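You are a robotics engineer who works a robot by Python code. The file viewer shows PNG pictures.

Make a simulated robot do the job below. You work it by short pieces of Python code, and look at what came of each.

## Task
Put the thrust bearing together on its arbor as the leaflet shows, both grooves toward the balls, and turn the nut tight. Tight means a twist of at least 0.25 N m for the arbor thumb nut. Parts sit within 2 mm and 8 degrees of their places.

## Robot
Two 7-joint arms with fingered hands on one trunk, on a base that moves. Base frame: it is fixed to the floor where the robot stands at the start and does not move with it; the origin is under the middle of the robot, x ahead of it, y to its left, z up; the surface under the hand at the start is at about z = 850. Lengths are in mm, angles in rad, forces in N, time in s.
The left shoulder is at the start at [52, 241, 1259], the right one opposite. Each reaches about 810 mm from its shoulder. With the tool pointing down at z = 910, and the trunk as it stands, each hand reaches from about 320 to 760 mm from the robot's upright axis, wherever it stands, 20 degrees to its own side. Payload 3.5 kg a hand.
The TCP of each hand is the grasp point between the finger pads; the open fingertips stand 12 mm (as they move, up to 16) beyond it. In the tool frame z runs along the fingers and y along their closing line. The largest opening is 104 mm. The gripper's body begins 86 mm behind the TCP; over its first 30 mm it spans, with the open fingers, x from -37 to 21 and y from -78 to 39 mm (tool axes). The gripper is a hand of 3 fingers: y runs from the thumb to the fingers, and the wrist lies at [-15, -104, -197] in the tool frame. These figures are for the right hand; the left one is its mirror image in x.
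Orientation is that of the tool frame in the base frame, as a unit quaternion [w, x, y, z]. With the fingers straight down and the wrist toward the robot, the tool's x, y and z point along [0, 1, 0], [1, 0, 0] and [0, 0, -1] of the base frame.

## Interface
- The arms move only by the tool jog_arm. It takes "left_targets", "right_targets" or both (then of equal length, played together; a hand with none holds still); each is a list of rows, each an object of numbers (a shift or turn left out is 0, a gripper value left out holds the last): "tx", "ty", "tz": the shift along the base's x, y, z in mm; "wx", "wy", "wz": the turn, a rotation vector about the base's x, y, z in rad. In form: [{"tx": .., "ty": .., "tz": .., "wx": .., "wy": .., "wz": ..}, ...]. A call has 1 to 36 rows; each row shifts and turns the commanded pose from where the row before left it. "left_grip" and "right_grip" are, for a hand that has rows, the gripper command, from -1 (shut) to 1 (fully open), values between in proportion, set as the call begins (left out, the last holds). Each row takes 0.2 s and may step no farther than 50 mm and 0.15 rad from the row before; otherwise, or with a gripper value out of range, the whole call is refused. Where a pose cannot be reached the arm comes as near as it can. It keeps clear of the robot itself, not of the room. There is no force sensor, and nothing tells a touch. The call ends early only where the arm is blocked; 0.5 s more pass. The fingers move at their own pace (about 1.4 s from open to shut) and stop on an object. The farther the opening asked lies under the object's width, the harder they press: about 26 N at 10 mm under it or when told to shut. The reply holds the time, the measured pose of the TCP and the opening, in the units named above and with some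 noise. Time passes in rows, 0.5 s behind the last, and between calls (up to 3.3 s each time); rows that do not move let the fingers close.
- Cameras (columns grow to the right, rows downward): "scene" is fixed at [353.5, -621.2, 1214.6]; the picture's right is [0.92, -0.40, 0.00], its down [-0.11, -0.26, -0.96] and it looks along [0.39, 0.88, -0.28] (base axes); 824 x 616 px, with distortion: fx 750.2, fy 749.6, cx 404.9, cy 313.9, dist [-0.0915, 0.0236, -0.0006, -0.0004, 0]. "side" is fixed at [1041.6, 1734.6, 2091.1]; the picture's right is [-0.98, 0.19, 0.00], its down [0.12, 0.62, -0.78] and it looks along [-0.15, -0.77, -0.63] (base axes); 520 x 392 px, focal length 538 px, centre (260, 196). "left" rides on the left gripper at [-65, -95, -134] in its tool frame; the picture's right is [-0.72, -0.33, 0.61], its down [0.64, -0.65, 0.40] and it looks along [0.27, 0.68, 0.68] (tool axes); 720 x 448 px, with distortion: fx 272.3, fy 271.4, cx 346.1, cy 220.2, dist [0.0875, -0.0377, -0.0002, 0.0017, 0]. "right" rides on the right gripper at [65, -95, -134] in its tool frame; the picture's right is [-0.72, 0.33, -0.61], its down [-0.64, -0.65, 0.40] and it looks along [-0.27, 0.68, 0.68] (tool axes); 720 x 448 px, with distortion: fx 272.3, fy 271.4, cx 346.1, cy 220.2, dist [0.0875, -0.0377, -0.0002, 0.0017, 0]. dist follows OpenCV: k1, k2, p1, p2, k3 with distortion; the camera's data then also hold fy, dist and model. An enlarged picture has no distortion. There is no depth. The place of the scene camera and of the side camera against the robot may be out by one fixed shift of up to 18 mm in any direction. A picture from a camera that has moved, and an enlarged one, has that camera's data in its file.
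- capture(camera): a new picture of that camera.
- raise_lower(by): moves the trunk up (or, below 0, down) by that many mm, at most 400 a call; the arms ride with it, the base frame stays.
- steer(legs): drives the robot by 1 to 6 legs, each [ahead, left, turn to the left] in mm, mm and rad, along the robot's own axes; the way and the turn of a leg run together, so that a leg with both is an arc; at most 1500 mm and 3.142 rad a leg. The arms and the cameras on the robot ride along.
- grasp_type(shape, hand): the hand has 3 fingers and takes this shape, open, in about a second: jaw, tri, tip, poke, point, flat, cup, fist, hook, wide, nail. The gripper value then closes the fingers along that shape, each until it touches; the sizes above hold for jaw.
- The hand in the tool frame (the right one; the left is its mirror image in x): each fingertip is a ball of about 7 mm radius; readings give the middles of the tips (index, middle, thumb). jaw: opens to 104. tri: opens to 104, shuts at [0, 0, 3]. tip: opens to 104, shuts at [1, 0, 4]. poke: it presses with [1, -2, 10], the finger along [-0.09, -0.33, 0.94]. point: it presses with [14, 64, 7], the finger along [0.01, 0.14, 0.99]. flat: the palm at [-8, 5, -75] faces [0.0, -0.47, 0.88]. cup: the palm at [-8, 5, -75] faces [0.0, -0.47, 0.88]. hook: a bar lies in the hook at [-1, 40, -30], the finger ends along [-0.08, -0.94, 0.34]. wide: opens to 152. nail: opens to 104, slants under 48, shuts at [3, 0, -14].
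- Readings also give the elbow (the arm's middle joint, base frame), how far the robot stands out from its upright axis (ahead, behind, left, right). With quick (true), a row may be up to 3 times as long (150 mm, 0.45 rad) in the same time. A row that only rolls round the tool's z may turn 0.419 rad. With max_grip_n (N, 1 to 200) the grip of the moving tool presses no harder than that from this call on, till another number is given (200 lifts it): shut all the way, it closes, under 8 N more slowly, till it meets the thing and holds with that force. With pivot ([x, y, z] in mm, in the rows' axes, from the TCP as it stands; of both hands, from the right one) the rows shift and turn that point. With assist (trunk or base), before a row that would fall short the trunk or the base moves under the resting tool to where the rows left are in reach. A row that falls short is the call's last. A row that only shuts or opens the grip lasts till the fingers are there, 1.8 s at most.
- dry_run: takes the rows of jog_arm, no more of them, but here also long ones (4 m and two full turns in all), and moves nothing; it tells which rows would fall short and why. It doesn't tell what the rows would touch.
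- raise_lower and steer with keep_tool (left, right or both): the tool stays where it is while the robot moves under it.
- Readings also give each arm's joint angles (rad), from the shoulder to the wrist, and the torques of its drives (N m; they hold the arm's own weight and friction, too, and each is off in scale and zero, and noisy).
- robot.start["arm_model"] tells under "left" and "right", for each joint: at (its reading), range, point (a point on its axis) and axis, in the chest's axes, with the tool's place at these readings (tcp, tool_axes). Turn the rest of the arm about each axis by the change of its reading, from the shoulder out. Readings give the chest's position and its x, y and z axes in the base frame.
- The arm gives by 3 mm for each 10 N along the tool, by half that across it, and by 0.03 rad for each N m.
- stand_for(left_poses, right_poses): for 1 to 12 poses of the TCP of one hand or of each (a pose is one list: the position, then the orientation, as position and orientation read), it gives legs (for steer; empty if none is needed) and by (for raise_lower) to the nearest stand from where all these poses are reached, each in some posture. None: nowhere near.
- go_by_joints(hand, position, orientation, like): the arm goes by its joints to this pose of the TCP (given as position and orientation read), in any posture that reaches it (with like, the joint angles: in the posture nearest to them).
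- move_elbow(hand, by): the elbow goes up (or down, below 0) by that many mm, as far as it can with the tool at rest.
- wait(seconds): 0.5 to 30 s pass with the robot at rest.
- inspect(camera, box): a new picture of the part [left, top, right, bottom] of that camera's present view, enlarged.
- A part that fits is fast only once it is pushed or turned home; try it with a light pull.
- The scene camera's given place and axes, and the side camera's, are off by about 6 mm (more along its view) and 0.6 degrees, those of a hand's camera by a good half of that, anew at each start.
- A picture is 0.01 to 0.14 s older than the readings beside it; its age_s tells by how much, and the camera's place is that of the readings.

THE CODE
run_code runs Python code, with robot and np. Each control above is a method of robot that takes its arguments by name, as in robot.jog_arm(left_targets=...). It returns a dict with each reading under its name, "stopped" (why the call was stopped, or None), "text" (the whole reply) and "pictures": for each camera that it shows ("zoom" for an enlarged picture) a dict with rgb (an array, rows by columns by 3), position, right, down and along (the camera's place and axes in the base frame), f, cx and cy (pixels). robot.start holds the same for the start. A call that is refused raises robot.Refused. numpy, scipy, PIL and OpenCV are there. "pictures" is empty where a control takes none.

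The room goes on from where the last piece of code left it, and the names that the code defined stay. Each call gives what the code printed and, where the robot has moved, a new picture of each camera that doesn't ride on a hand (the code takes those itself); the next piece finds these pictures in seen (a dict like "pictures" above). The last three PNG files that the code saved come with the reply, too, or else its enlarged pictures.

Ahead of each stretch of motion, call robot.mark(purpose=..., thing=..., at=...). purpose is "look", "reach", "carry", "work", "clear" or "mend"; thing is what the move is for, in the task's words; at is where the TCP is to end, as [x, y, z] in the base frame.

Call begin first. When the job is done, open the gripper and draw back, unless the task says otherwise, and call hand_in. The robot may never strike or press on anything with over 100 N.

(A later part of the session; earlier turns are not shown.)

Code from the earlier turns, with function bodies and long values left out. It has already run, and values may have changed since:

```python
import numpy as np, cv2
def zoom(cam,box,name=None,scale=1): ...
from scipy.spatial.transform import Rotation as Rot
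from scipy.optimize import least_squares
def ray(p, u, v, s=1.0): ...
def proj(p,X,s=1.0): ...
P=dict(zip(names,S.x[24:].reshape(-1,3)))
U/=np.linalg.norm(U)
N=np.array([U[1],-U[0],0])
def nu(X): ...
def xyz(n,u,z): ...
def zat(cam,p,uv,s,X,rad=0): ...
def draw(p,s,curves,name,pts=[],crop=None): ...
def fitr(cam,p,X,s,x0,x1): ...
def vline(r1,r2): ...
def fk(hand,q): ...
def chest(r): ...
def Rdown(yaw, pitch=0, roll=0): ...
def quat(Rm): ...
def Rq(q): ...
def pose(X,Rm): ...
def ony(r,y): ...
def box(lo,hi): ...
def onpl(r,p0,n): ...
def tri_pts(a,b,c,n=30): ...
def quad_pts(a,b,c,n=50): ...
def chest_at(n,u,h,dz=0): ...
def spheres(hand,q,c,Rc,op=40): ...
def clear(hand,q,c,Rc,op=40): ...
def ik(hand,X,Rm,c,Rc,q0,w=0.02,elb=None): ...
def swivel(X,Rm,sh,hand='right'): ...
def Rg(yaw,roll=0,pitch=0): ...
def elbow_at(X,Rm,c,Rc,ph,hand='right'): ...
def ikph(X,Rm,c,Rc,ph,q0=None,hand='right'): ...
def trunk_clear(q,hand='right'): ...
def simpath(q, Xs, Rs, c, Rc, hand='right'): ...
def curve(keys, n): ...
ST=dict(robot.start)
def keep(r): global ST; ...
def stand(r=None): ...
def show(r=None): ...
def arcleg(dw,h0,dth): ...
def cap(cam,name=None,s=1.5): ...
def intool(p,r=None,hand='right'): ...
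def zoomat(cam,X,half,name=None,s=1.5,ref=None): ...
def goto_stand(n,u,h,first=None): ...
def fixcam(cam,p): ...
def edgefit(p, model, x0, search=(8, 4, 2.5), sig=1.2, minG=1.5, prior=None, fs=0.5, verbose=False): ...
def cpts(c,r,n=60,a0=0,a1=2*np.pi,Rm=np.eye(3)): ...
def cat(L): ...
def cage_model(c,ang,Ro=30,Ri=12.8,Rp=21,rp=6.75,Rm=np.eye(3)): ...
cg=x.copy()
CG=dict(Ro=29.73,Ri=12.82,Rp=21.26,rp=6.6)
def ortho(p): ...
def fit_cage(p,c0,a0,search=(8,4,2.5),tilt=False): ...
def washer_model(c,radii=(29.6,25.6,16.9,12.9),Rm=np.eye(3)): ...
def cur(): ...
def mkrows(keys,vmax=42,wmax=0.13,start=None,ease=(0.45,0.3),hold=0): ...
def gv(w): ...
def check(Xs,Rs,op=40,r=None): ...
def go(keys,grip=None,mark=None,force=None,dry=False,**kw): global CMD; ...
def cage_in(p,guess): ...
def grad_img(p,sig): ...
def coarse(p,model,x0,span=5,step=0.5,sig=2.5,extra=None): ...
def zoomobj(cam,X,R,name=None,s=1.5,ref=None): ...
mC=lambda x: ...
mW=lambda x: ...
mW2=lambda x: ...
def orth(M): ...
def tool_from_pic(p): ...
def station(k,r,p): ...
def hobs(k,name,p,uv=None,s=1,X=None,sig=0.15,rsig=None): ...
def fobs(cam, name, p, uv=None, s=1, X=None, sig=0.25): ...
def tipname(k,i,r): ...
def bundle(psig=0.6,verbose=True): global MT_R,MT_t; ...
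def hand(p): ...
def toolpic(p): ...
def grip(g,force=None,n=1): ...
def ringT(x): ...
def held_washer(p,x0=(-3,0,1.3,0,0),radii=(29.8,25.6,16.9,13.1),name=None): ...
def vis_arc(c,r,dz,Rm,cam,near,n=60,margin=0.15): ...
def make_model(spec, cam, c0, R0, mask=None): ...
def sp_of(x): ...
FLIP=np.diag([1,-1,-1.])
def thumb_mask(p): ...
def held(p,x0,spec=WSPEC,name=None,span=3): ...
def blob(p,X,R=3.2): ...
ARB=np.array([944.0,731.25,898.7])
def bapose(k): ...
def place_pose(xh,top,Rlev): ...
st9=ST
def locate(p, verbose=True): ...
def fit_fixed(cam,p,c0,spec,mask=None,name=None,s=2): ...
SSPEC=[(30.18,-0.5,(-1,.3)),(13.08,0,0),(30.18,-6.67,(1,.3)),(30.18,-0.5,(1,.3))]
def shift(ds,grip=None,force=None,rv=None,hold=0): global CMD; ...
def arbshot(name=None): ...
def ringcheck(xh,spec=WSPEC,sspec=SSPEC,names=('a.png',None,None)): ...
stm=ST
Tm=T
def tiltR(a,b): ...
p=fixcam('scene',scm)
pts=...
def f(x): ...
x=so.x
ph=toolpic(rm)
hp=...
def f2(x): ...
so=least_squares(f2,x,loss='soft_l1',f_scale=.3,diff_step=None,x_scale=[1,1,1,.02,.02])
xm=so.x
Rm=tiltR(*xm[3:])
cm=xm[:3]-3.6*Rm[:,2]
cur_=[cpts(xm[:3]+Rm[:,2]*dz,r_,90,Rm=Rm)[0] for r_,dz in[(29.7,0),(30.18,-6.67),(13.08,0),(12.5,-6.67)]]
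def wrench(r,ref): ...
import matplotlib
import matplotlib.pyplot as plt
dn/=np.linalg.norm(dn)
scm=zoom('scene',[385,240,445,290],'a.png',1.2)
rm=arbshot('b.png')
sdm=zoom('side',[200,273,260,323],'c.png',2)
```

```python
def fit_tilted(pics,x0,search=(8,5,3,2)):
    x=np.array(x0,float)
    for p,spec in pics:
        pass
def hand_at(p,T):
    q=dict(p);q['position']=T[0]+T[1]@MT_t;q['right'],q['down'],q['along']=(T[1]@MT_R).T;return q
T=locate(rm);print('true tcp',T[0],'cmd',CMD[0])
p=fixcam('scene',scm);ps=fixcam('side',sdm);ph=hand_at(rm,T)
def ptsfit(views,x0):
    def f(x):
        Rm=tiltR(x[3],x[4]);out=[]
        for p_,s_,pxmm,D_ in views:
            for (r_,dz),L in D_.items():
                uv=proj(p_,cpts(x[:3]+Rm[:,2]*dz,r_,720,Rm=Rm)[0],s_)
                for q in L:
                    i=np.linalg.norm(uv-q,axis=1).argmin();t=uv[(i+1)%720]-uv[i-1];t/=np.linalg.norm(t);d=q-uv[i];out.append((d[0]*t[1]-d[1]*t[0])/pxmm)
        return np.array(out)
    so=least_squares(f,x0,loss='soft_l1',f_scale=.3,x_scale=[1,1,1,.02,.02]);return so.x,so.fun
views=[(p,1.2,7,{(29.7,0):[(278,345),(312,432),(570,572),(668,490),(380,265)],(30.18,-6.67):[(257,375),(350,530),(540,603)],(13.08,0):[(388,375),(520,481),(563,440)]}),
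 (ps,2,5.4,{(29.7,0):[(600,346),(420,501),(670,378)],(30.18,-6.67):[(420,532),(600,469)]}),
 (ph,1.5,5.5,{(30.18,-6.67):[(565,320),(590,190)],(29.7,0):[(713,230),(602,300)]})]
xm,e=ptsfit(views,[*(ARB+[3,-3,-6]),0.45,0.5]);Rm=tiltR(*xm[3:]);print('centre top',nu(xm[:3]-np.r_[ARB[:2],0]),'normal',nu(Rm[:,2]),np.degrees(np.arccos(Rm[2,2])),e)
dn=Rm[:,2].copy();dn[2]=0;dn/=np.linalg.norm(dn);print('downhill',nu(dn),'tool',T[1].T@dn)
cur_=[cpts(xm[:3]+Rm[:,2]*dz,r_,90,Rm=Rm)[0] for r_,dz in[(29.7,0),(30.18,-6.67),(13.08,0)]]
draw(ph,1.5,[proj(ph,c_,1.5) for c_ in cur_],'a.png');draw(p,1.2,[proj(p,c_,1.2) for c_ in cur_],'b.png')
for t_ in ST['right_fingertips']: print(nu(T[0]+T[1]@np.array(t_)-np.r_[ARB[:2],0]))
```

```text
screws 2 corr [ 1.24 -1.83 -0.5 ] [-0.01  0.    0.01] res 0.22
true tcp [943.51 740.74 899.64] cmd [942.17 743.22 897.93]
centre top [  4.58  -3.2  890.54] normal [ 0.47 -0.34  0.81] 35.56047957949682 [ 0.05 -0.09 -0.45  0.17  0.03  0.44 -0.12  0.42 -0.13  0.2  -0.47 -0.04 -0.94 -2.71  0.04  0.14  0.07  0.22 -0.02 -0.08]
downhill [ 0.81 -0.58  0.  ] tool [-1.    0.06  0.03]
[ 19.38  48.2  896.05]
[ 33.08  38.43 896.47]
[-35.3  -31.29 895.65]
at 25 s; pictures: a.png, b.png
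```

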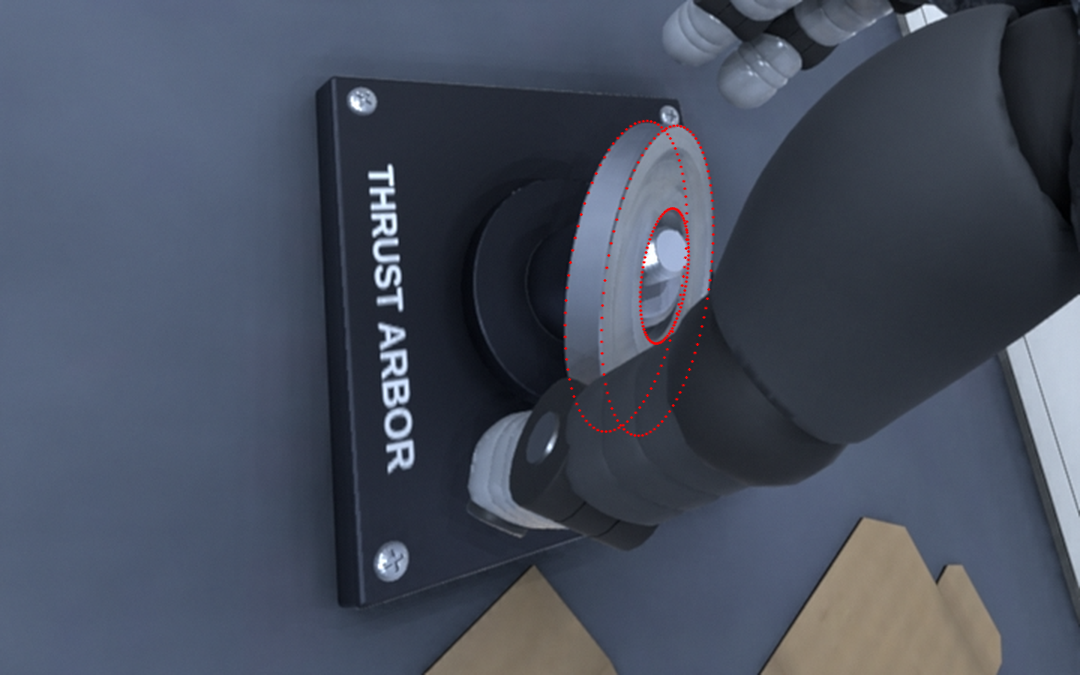

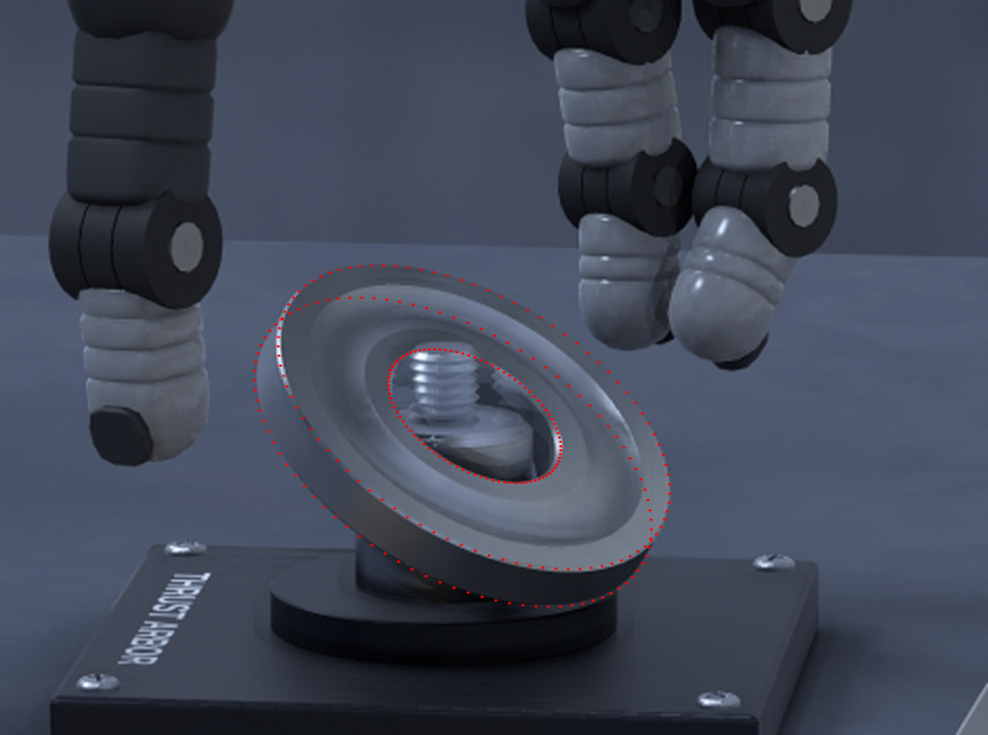

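```python
th=T[1]@np.array([-0.5,-49,3.3]);A0=np.r_[ARB[:2],0]
def thumb_to(n,u,z): return (A0+xyz(n,u,z)-th,T[1])
k=[thumb_to(-34,-27,910),thumb_to(-22,-8,921),thumb_to(-9.5,6.8,918),thumb_to(-11,7.9,910),thumb_to(-14.5,10.5,905),thumb_to(-18,13,901)]
rows1,X1_,_=mkrows(k[:3],start=T,vmax=16,ease=(0.5,0.5));rows2,X2_,_=mkrows(k[3:],start=k[2],vmax=4,ease=(1,0.6))
robot.mark(purpose='mend',thing='lower grooved washer',at=[float(v) for v in k[-1][0]])
r=keep(robot.jog_arm(right_targets=rows1+rows2));CMD=k[-1];show();print(wrench(ST,st9))
scm=zoom('scene',[375,235,455,295],'a.png',1.2);rm=arbshot('b.png');sdm=zoom('side',[200,273,260,323],'c.png',2)
```

```text
t 27.7 tcp [ 448.1  1163.97  905.1 ] ypr [51.21  0.56 -1.88] w 84.7 elbow [ 380.  821. 1218.] q [ 1.56  0.23 -2.01  1.04  1.04 -0.76  1.18]
   stand [-61.34 739.82  49.15] chest z 1262.6 tilt 0.087 leaf 143 24 wall 387 tips [[6.2, 46.8, 3.9], [-10.6, 47.8, 4.0], [0.5, -49.8, 4.1]]
(array([ 1.25,  1.71, -0.45]), array([ 0.41, -0.04, -2.14,  0.2 ,  0.16,  0.01,  0.06]))
at 28 s; pictures: scene, side, a.png, b.png, c.png
```

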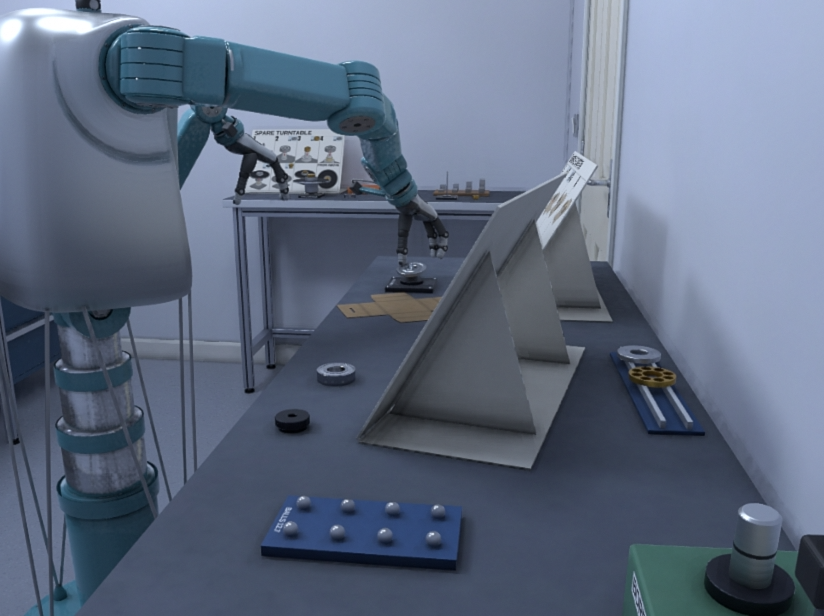

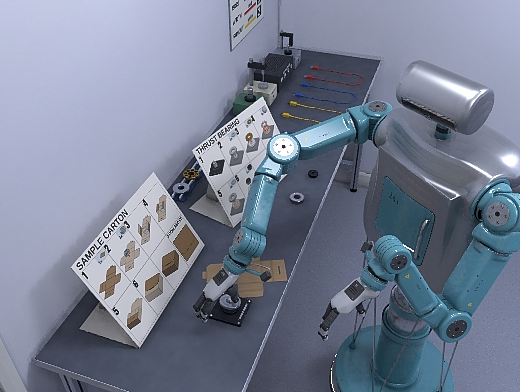

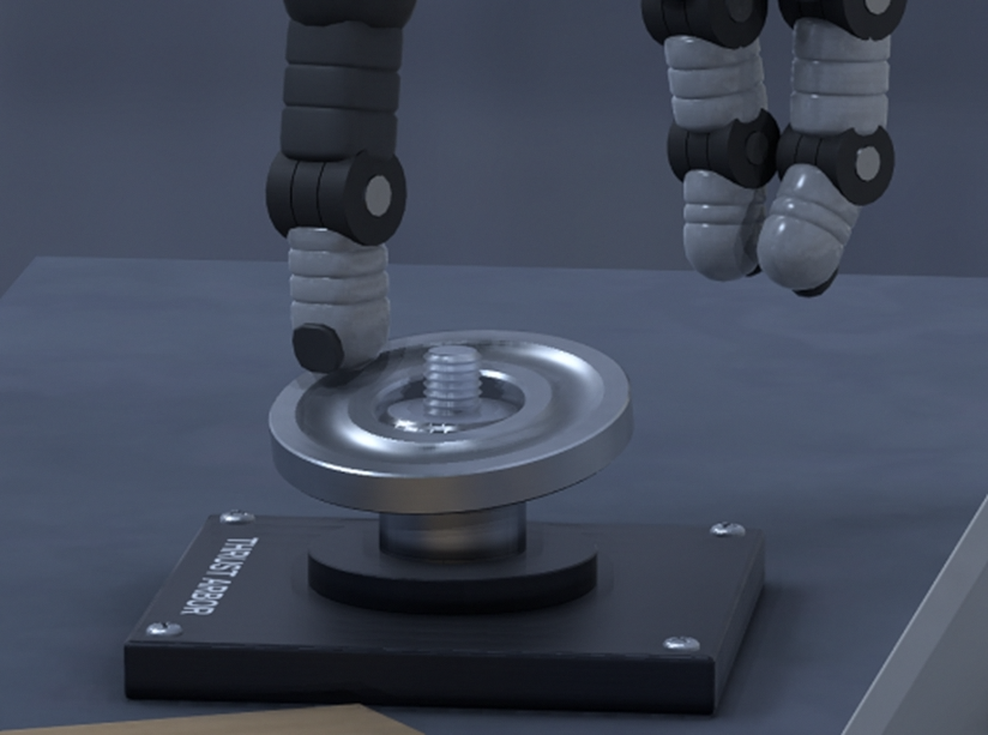

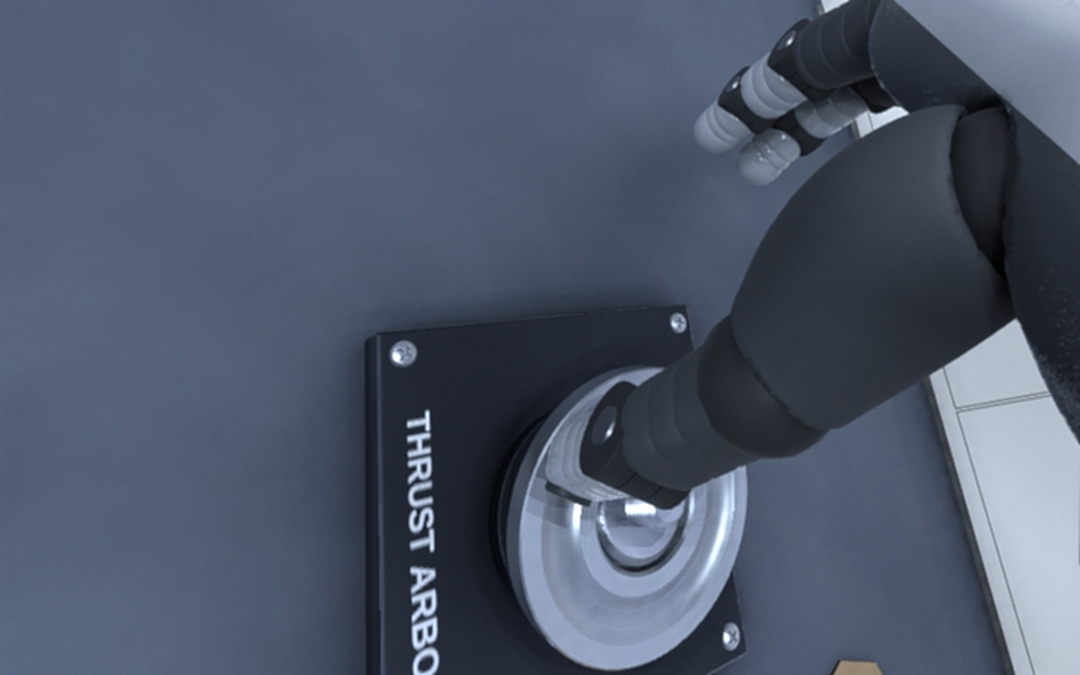

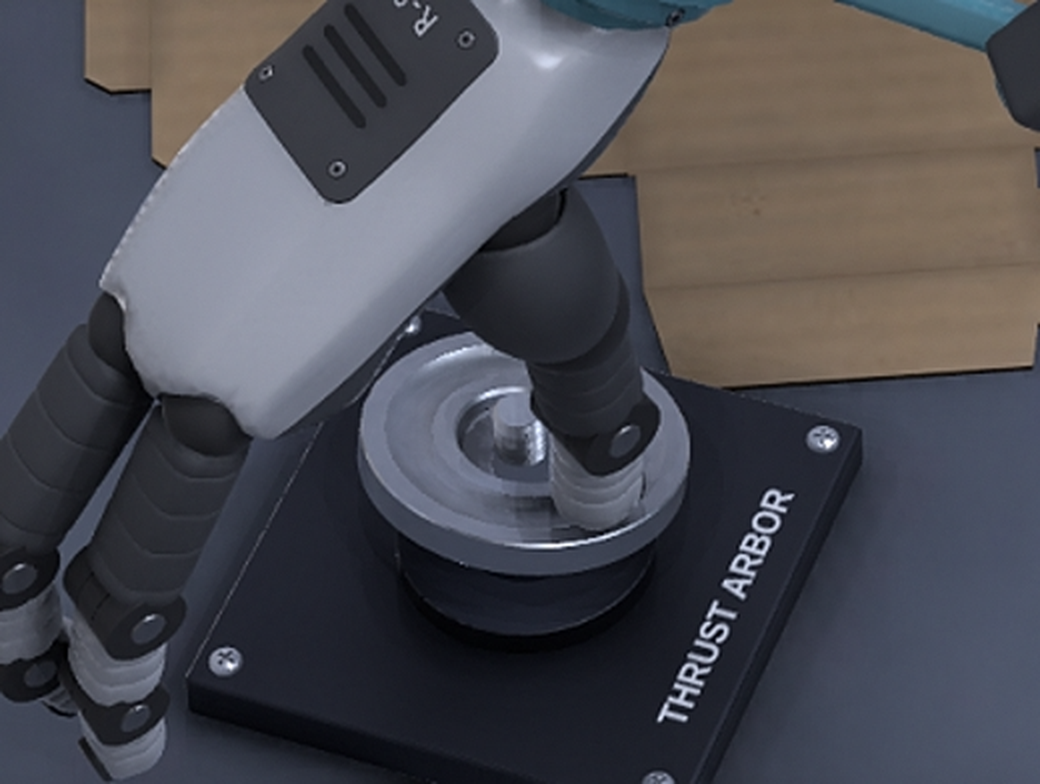

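```python
T=locate(rm);print('true tcp',T[0],'cmd',CMD[0])
p=fixcam('scene',scm);ps=fixcam('side',sdm);ph=hand_at(rm,T)
views=[(p,1.2,6,{(29.7,0):[(270,420),(400,474),(520,463),(629,395),(490,331)],(30.18,-6.67):[(400,512),(300,491),(560,487)],(13.08,0):[(375,410),(450,441),(524,393)]}),
 (ps,2,5.4,{(29.7,0):[(361,430),(540,544),(689,440),(440,339)],(30.18,-6.67):[(540,573),(420,547)]}),
 (ph,1.5,4.5,{(29.7,0):[(520,540),(620,668),(747,500),(640,368)]})]
xm,e=ptsfit(views,[*(ARB+[0,0,-6]),-0.1,-0.1]);Rm=tiltR(*xm[3:]);print('centre top',nu(xm[:3]-A0),'normal',nu(Rm[:,2]),np.degrees(np.arccos(Rm[2,2])),e)
dn=Rm[:,2].copy();dn[2]=0;dn/=np.linalg.norm(dn);print('downhill',nu(dn),'tool',T[1].T@dn)
cur_=[cpts(xm[:3]+Rm[:,2]*dz,r_,90,Rm=Rm)[0] for r_,dz in[(29.7,0),(30.18,-6.67),(13.08,0)]]
draw(p,1.2,[proj(p,c_,1.2) for c_ in cur_],'b.png')
for t_ in ST['right_fingertips']: w=T[0]+T[1]@np.array(t_);print(nu(w-A0),Rm.T@(w-xm[:3]))
```

```text
screws 3 corr [ 0.94 -1.23 -1.35] [-0.  0.  0.] res 0.26
true tcp [979.22 769.64 904.45] cmd [980.87 769.24 904.81]
centre top [ -0.46  -1.2  891.08] normal [-0.06 -0.2   0.98] 11.954536718051006 [ 0.1   0.01 -0.12 -0.1   0.03  0.14 -0.04  0.51  0.81 -1.4   0.61 -0.07  0.11 -0.17  0.07  0.38 -0.19 -0.5  -0.02 -0.2  -0.16]
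downhill [-0.27 -0.96  0.  ] tool [-0.4  -0.92  0.  ]
[ 35.26  91.29 900.78] [ 77.9   61.12 -10.95]
[ 48.97  81.54 901.22] [84.85 45.88 -9.32]
[-20.86  12.46 899.88] [-9.35 23.32  7.01]
at 28 s; pictures: b.png
```

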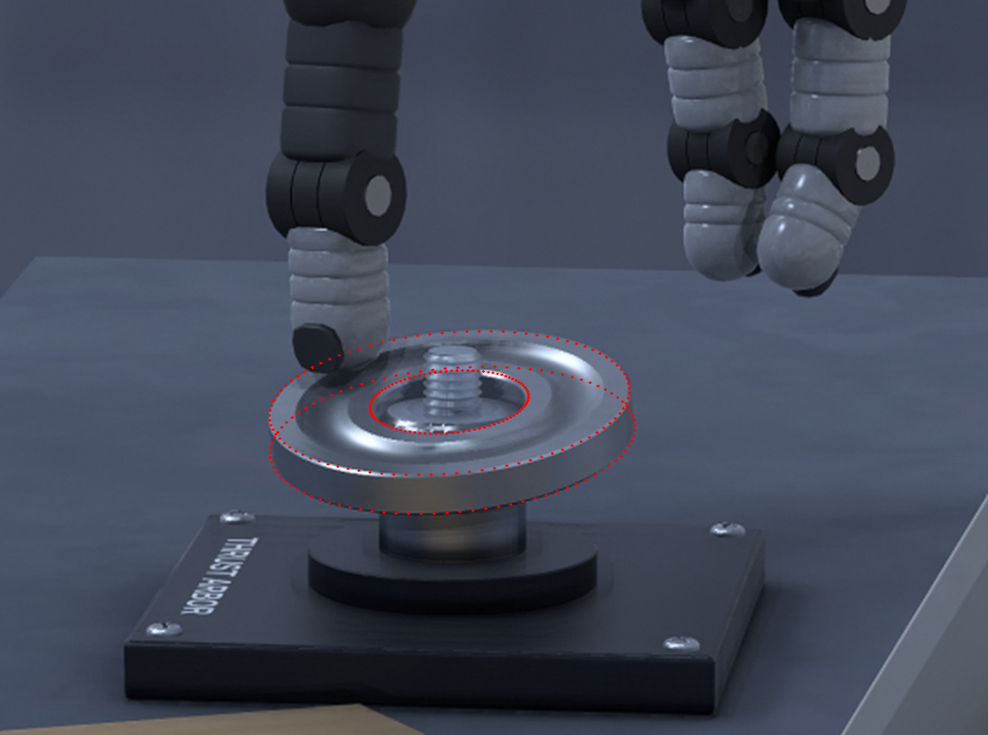

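```python
th=T[1]@np.array([0.3,-49.6,3.8])
k=[thumb_to(-15,18,905),thumb_to(0,22,906.5),thumb_to(6,21.5,905),thumb_to(6,21.5,896.5)]
rows1,X1_,_=mkrows(k[:3],start=T,vmax=12,ease=(0.7,0.6));rows2,X2_,_=mkrows(k[3:],start=k[2],vmax=2.5,ease=(1,0.7))
robot.mark(purpose='mend',thing='lower grooved washer',at=[float(v) for v in k[-1][0]])
r=keep(robot.jog_arm(right_targets=rows1+rows2));CMD=k[-1];show();print(wrench(ST,st9))
scm=zoom('scene',[375,235,455,295],'a.png',1.2);rm=arbshot('b.png')
```

```text
t 29.6 tcp [ 472.09 1172.55  901.5 ] ypr [51.12  0.56 -1.88] w 80.5 elbow [ 369.  829. 1205.] q [ 1.51  0.18 -1.97  0.83  1.15 -0.71  0.98]
   stand [-61.34 739.82  49.15] chest z 1262.6 tilt 0.087 leaf 119 24 wall 361 tips [[6.2, 46.8, 3.9], [-10.6, 47.8, 4.0], [0.9, -49.4, 1.9]]
(array([-0.85,  0.37,  0.7 ]), array([ 0.67, -0.22, -2.69, -0.25,  0.32,  0.25, -0.01]))
at 30 s; pictures: scene, side, a.png, b.png
```

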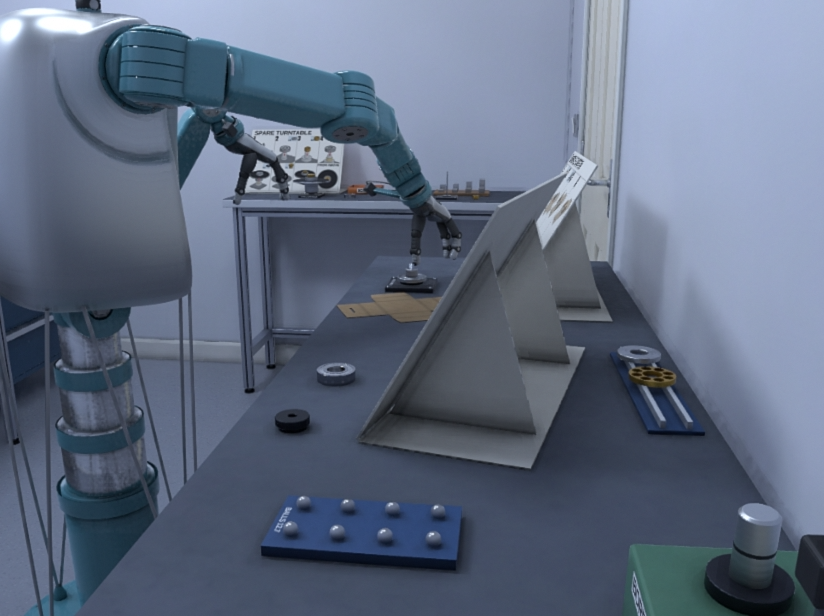

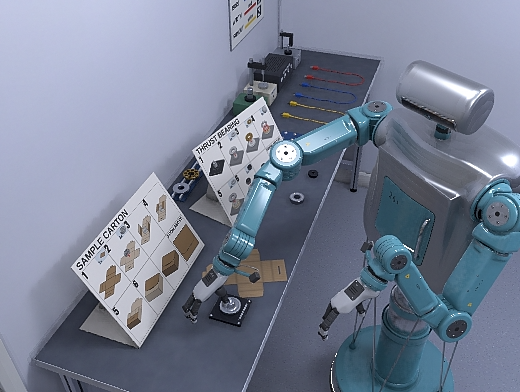

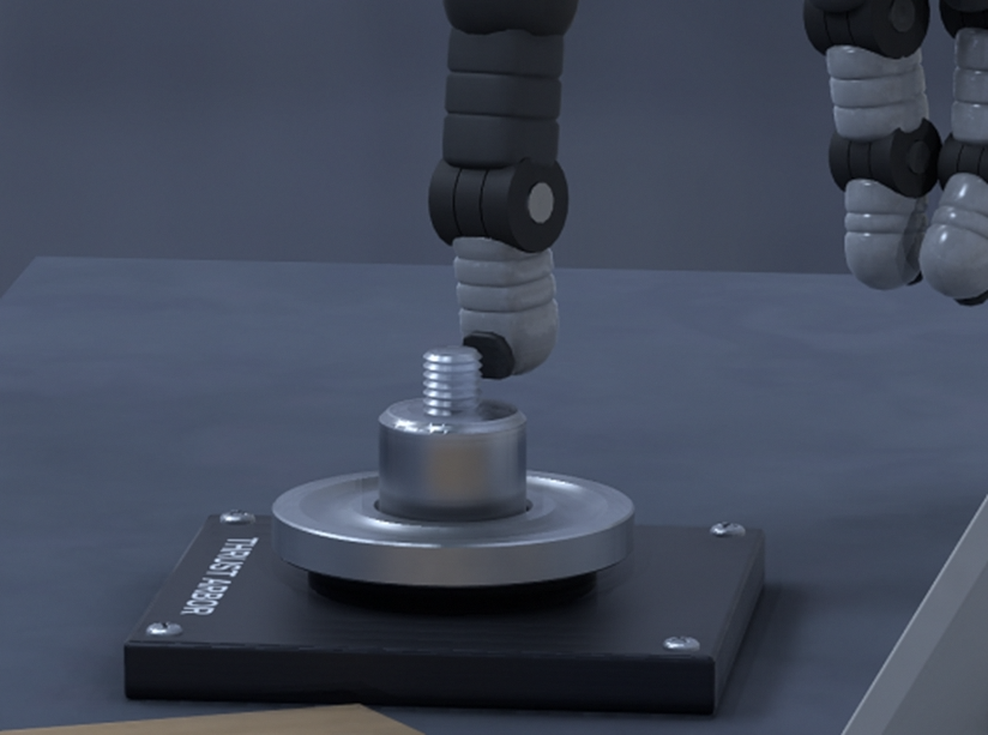

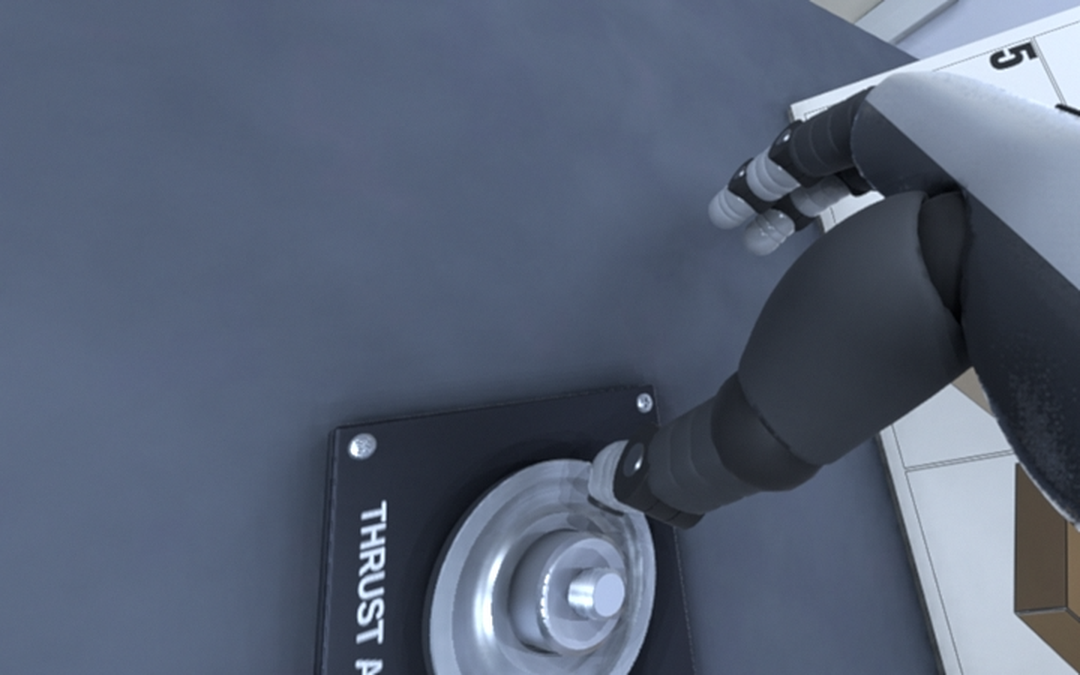

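```python
p=fixcam('scene',scm)
mm=make_model(SSPEC[:1]+SSPEC[2:],p['position'],np.r_[ARB[:2],873.4],np.eye(3));m=lambda x:mm(np.r_[ARB[:2],x[0]]+x[1]*N,tiltR(x[2],x[3]))
x,qq,E=edgefit(p,m,[873.4,0,0,0],minG=1,search=(6,3,2));print('W1 top',x[:2],np.degrees(x[2:]),qq)
print('post top',[zat('scene',scm,(452,v),1.2,ARB,r_) for v,r_ in [(433,12.2),(423,10.9),(398,-10.9),(352,0)]])
T=locate(rm)
RS=(140,400,50);s0=stand()
Xc2=xyz(785,590,1160)-xyz(RS[0]-s0[0],RS[1]-s0[1],0)
k=[(T[0]+[0,0,35],T[1]),(xyz(520,1080,1070),Rg(52)),(Xc2,Rg(52))]
go(k,start=T,dry=True)
```

```text
W1 top [873.54   0.09] [0.33 0.01] (0.36, 0.9)
post top [np.float64(888.0850949217231), np.float64(889.4768538935467), np.float64(889.0627422335324), np.float64(899.0720461239782)]
screws 2 corr [ 0.95 -2.8  -0.06] [-0.  0. -0.] res 0.2
model: ik err 0.0 leaf [(119, 24), (128, 24), (143, 24), (154, 24), (160, 24), (162, 24), (163, 24), (163, 24), (161, 24), (157, 24), (153, 24), (151, 24)] wall 252 end q [ 2.1   1.08 -1.85  1.61  1.47 -1.1   0.52] elbow [ 448.  573. 1324.]
11 every row is in reach
right fingertips at the last pose, as now bent (base frame): [[1017.0, 524.0, 1155.0], [1025.0, 508.0, 1155.0], [930.0, 484.0, 1156.0]]
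at 30 s; pictures: scene, side
```

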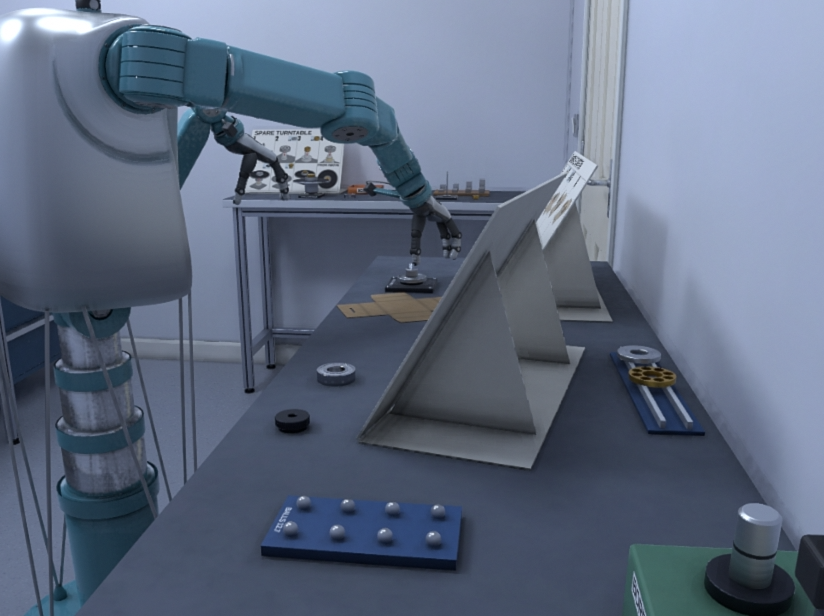

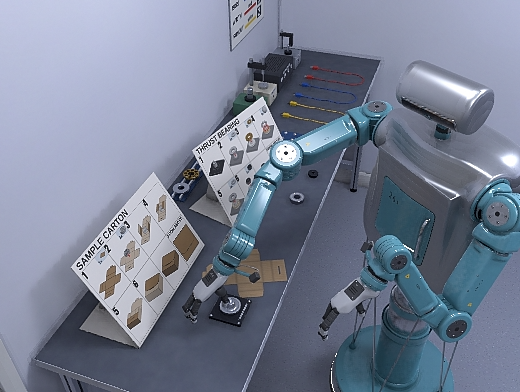

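```python
go(k,start=T,grip=gv(78),mark=('reach','ball cage',P['C']))
r=goto_stand(*RS);show()
r10=cap('right','a.png')
RC=Rg(32,4)
k=[(xyz(808,570,1080),Rg(56,4)),(xyz(813,570,985),Rg(54,4)),(xyz(815,574,935),Rg(44,4)),(P['C']+[0,0,30],RC)]
go(k,dry=True,vmax=38)
```

```text
t 32.1 tcp [ 579.84  927.59 1158.  ] ypr [52.05 -0.24 -0.1 ] w 79.4 elbow [ 443.  567. 1325.] q [ 2.11  1.1  -1.87  1.63  1.47 -1.09  0.52]
   stand [-61.34 739.82  49.15] chest z 1263.3 tilt 0.086 leaf 154 24 wall 255 tips [[6.2, 45.2, 4.0], [-10.8, 45.9, 4.2], [-0.7, -47.0, 3.1]]
[[-128.15 -373.63    0.01]]
t 34.7 tcp [ 778.19  599.83 1158.2 ] ypr [52.52 -0.11  0.01] w 79.4 elbow [ 648.  239. 1325.] q [ 2.11  1.09 -1.87  1.62  1.47 -1.09  0.52]
   stand [141.62 404.33  49.61] chest z 1261.5 tilt 0.087 leaf 100 26 wall 57 tips [[6.2, 45.2, 4.0], [-10.8, 45.9, 4.2], [-0.7, -47.0, 3.1]]
model: ik err 0.0 leaf [(99, 26), (99, 26), (104, 26), (89, 27), (56, 27), (34, 27), (30, 27), (40, 27), (43, 27), (41, 19)] wall 9 end q [ 1.53  1.04 -1.94  1.48  0.89 -0.67  1.24] elbow [ 655.  263. 1228.]
9 every row is in reach
right fingertips at the last pose, as now bent (base frame): [[1041.0, 84.0, 900.0], [1041.0, 67.0, 899.0], [948.0, 76.0, 901.0]]
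at 35 s; pictures: scene, side, a.png
```

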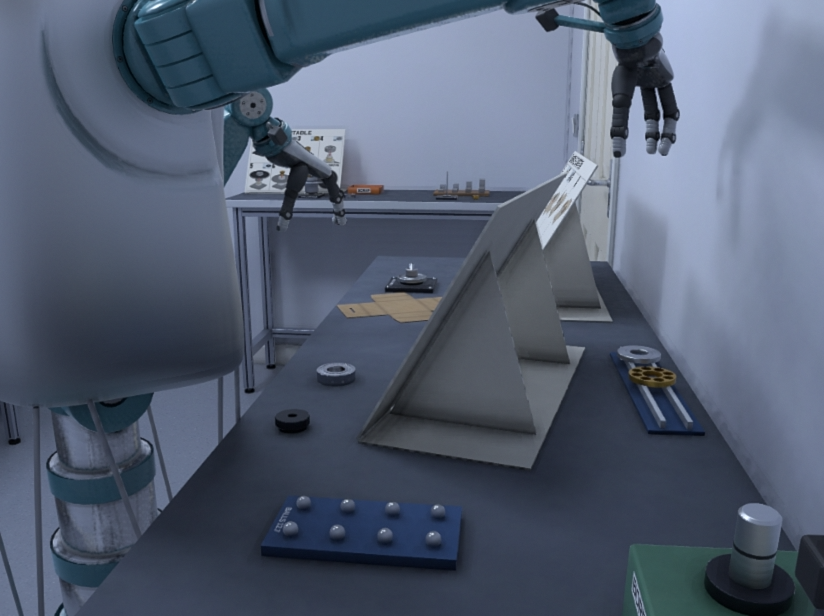

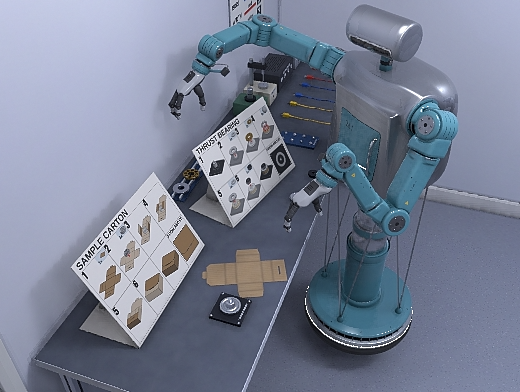

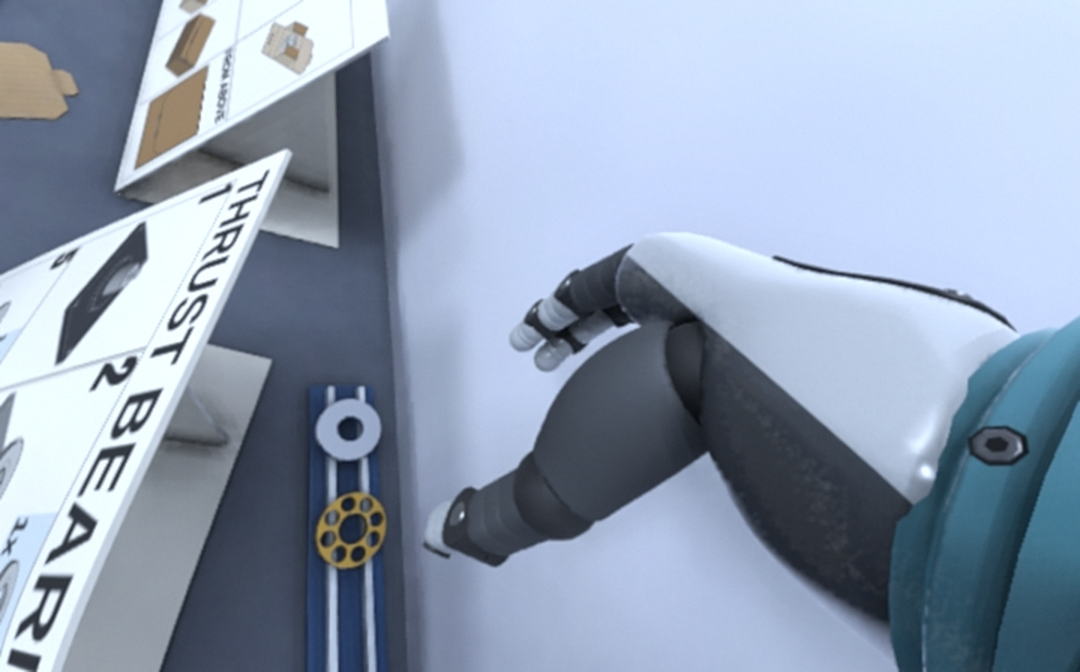

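```python
RC=Rg(33,0)
Xg=P['C']-RC@np.array([-1.2,0,0]);Xg[2]=P['C'][2]+0.7
k=[(xyz(808,570,1080),Rg(56,4)),(xyz(813,570,985),Rg(54,4)),(xyz(815,574,935),Rg(44,2)),(Xg+[0,0,22],RC)]
go(k,dry=True,vmax=38)
go(k,vmax=38,ease=(0.45,0.25),mark=('reach','ball cage',Xg))
r11=cap('right');r11_C=zoomobj('right',P['C'],42,'a.png',ref=r11)
h=hand(r11_C);x,qq,E=edgefit(h,mC,coarse(h,mC,[*P['C'],cg[2]],span=4),minG=0.8,search=(5,3,2.5));Xp,Rp=tool_from_pic(r11_C)
print(x,qq,'in tool',Rp.T@(x[:3]-Xp));T=(Xp+P['C']-x[:3],Rp);print('true tcp',T[0],'cmd',CMD[0])
sc=zoom('scene',[590,320,730,425],'b.png',1.3)
```

```text
model: ik err 0.0 leaf [(99, 26), (99, 26), (104, 26), (90, 27), (57, 27), (34, 27), (28, 27), (37, 27), (36, 19), (33, 19)] wall 12 end q [ 1.53  1.   -1.95  1.47  0.84 -0.72  1.24] elbow [ 655.  274. 1226.]
9 every row is in reach
right fingertips at the last pose, as now bent (base frame): [[1041.0, 86.0, 892.0], [1041.0, 69.0, 892.0], [948.0, 76.0, 893.0]]
t 36.9 tcp [812.73 574.65 896.7 ] ypr [33.03  0.    0.  ] w 79.4 elbow [ 656.  276. 1231.] q [ 1.57  1.   -2.01  1.49  0.84 -0.71  1.27]
   stand [141.05 403.52  50.13] chest z 1260.4 tilt 0.087 leaf 33 19 wall 12 tips [[6.2, 45.2, 4.0], [-10.8, 45.9, 4.2], [-0.7, -47.0, 3.1]]
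[993.88  78.38 873.25  -1.91] (0.35, 0.92) in tool [-0.52  0.89 23.36]
true tcp [993.7   78.21 896.3 ] cmd [994.6   78.93 895.65]
at 37 s; pictures: scene, side, a.png, b.png
```

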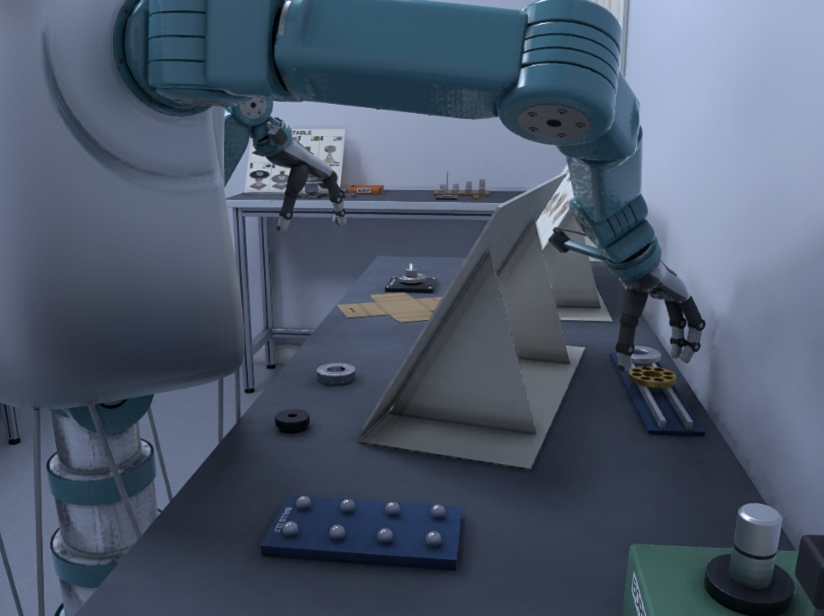

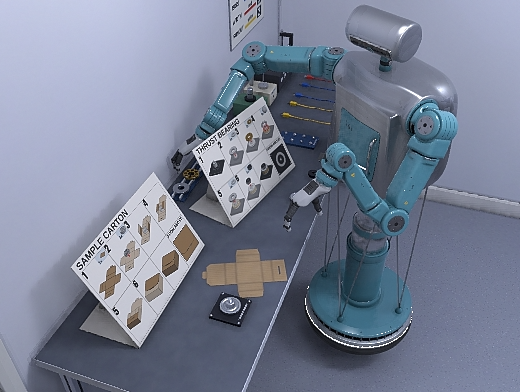

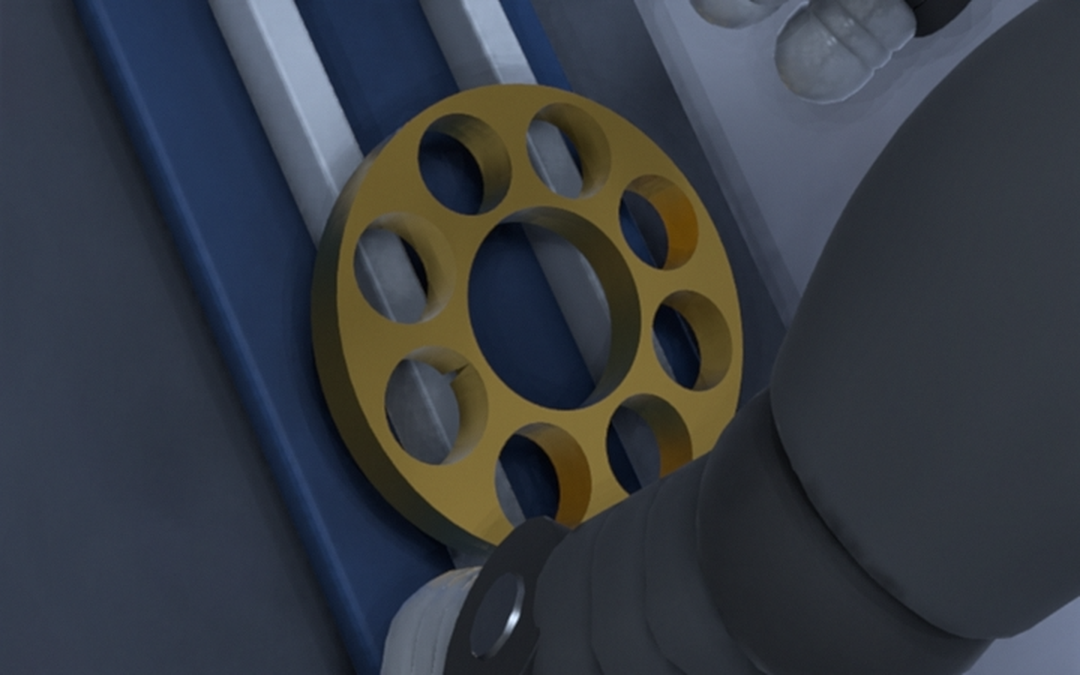

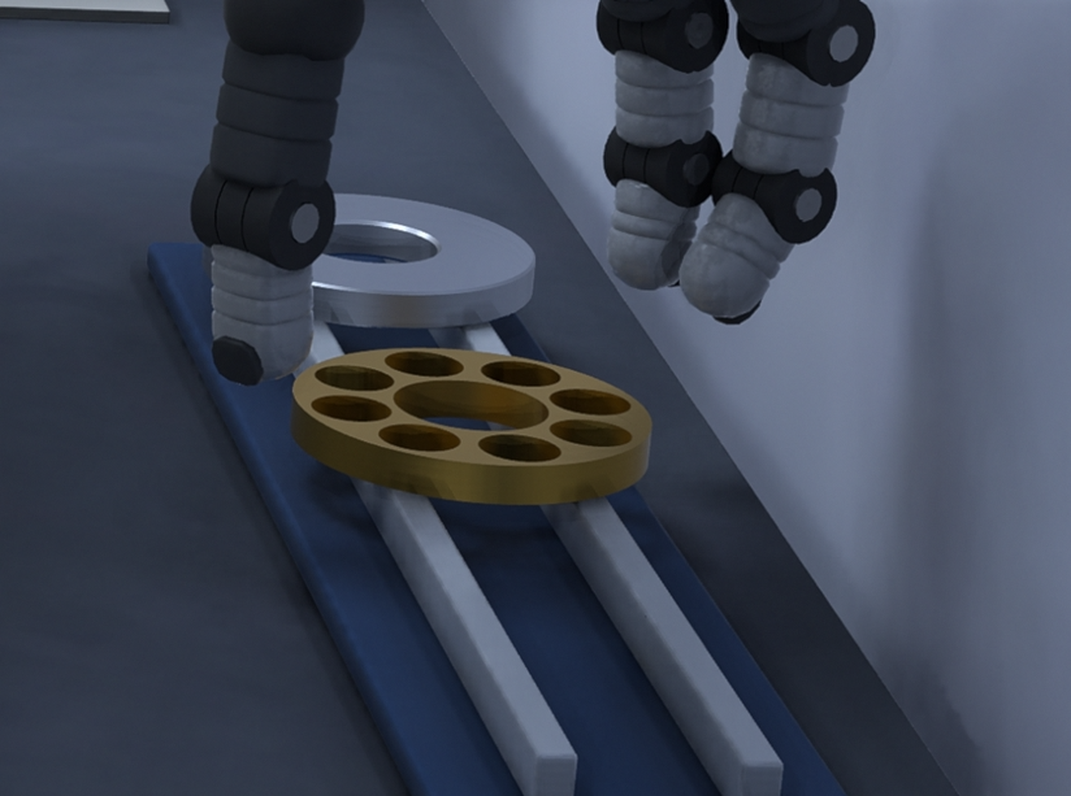

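```python
def held_cage(p,x0,name=None,span=2):
    p=toolpic(p);x0=np.array(x0,float)
    def full(x): return cage_model(x[:3],x[5],Rm=ringT(x)@FLIP,**CG)
    X=full(x0)[0];sel=((X[:,:2]-x0[:2])@np.array([-0.70,-0.71])<13.5)&(X[:,1]>-25)
    m=lambda x:tuple(a[sel] for a in full(x))
    if span: x0=coarse(p,m,x0,span=span)
    x,qq,E=edgefit(p,m,x0,minG=0.8,search=(5,3,2))
    if name: draw(p,1.5,[proj(p,m(x)[0],1.5)],name)
    return x,qq
d=T[1]@np.array([0.68,0.89,22.8]);print(d)
shift([d*[.5,.5,.3],d*[.4,.4,.35],d*[.1,.1,.25],d*[0,0,.1]])
ph=zoom('right',[250,220,430,332])
pk=(T[1]@FLIP).T@np.array([np.cos(cg[2]),np.sin(cg[2]),0]);aT=np.arctan2(pk[1],pk[0])
xc,qq=held_cage(ph,[-1.2,0,0.5,0,0,aT],'a.png');print(xc[:3],np.degrees(xc[3:]),qq)
sc=zoom('scene',[590,320,730,425],'b.png',1.3)
```

```text
[  0.89   0.72 -22.8 ]
t 37.9 tcp [815.52 576.43 873.5 ] ypr [33.19 -0.14 -0.09] w 79.4 elbow [ 656.  283. 1220.] q [ 1.51  0.97 -2.    1.43  0.81 -0.66  1.3 ]
   stand [141.05 403.52  50.13] chest z 1260.4 tilt 0.087 leaf 31 14 wall 10 tips [[6.2, 45.2, 4.0], [-10.8, 45.9, 4.2], [-0.7, -47.0, 3.1]]
[-0.08 -0.73  1.56] [ -0.11  -0.15 158.29] (0.4, 0.9)
at 38 s; pictures: scene, side, a.png, b.png
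```

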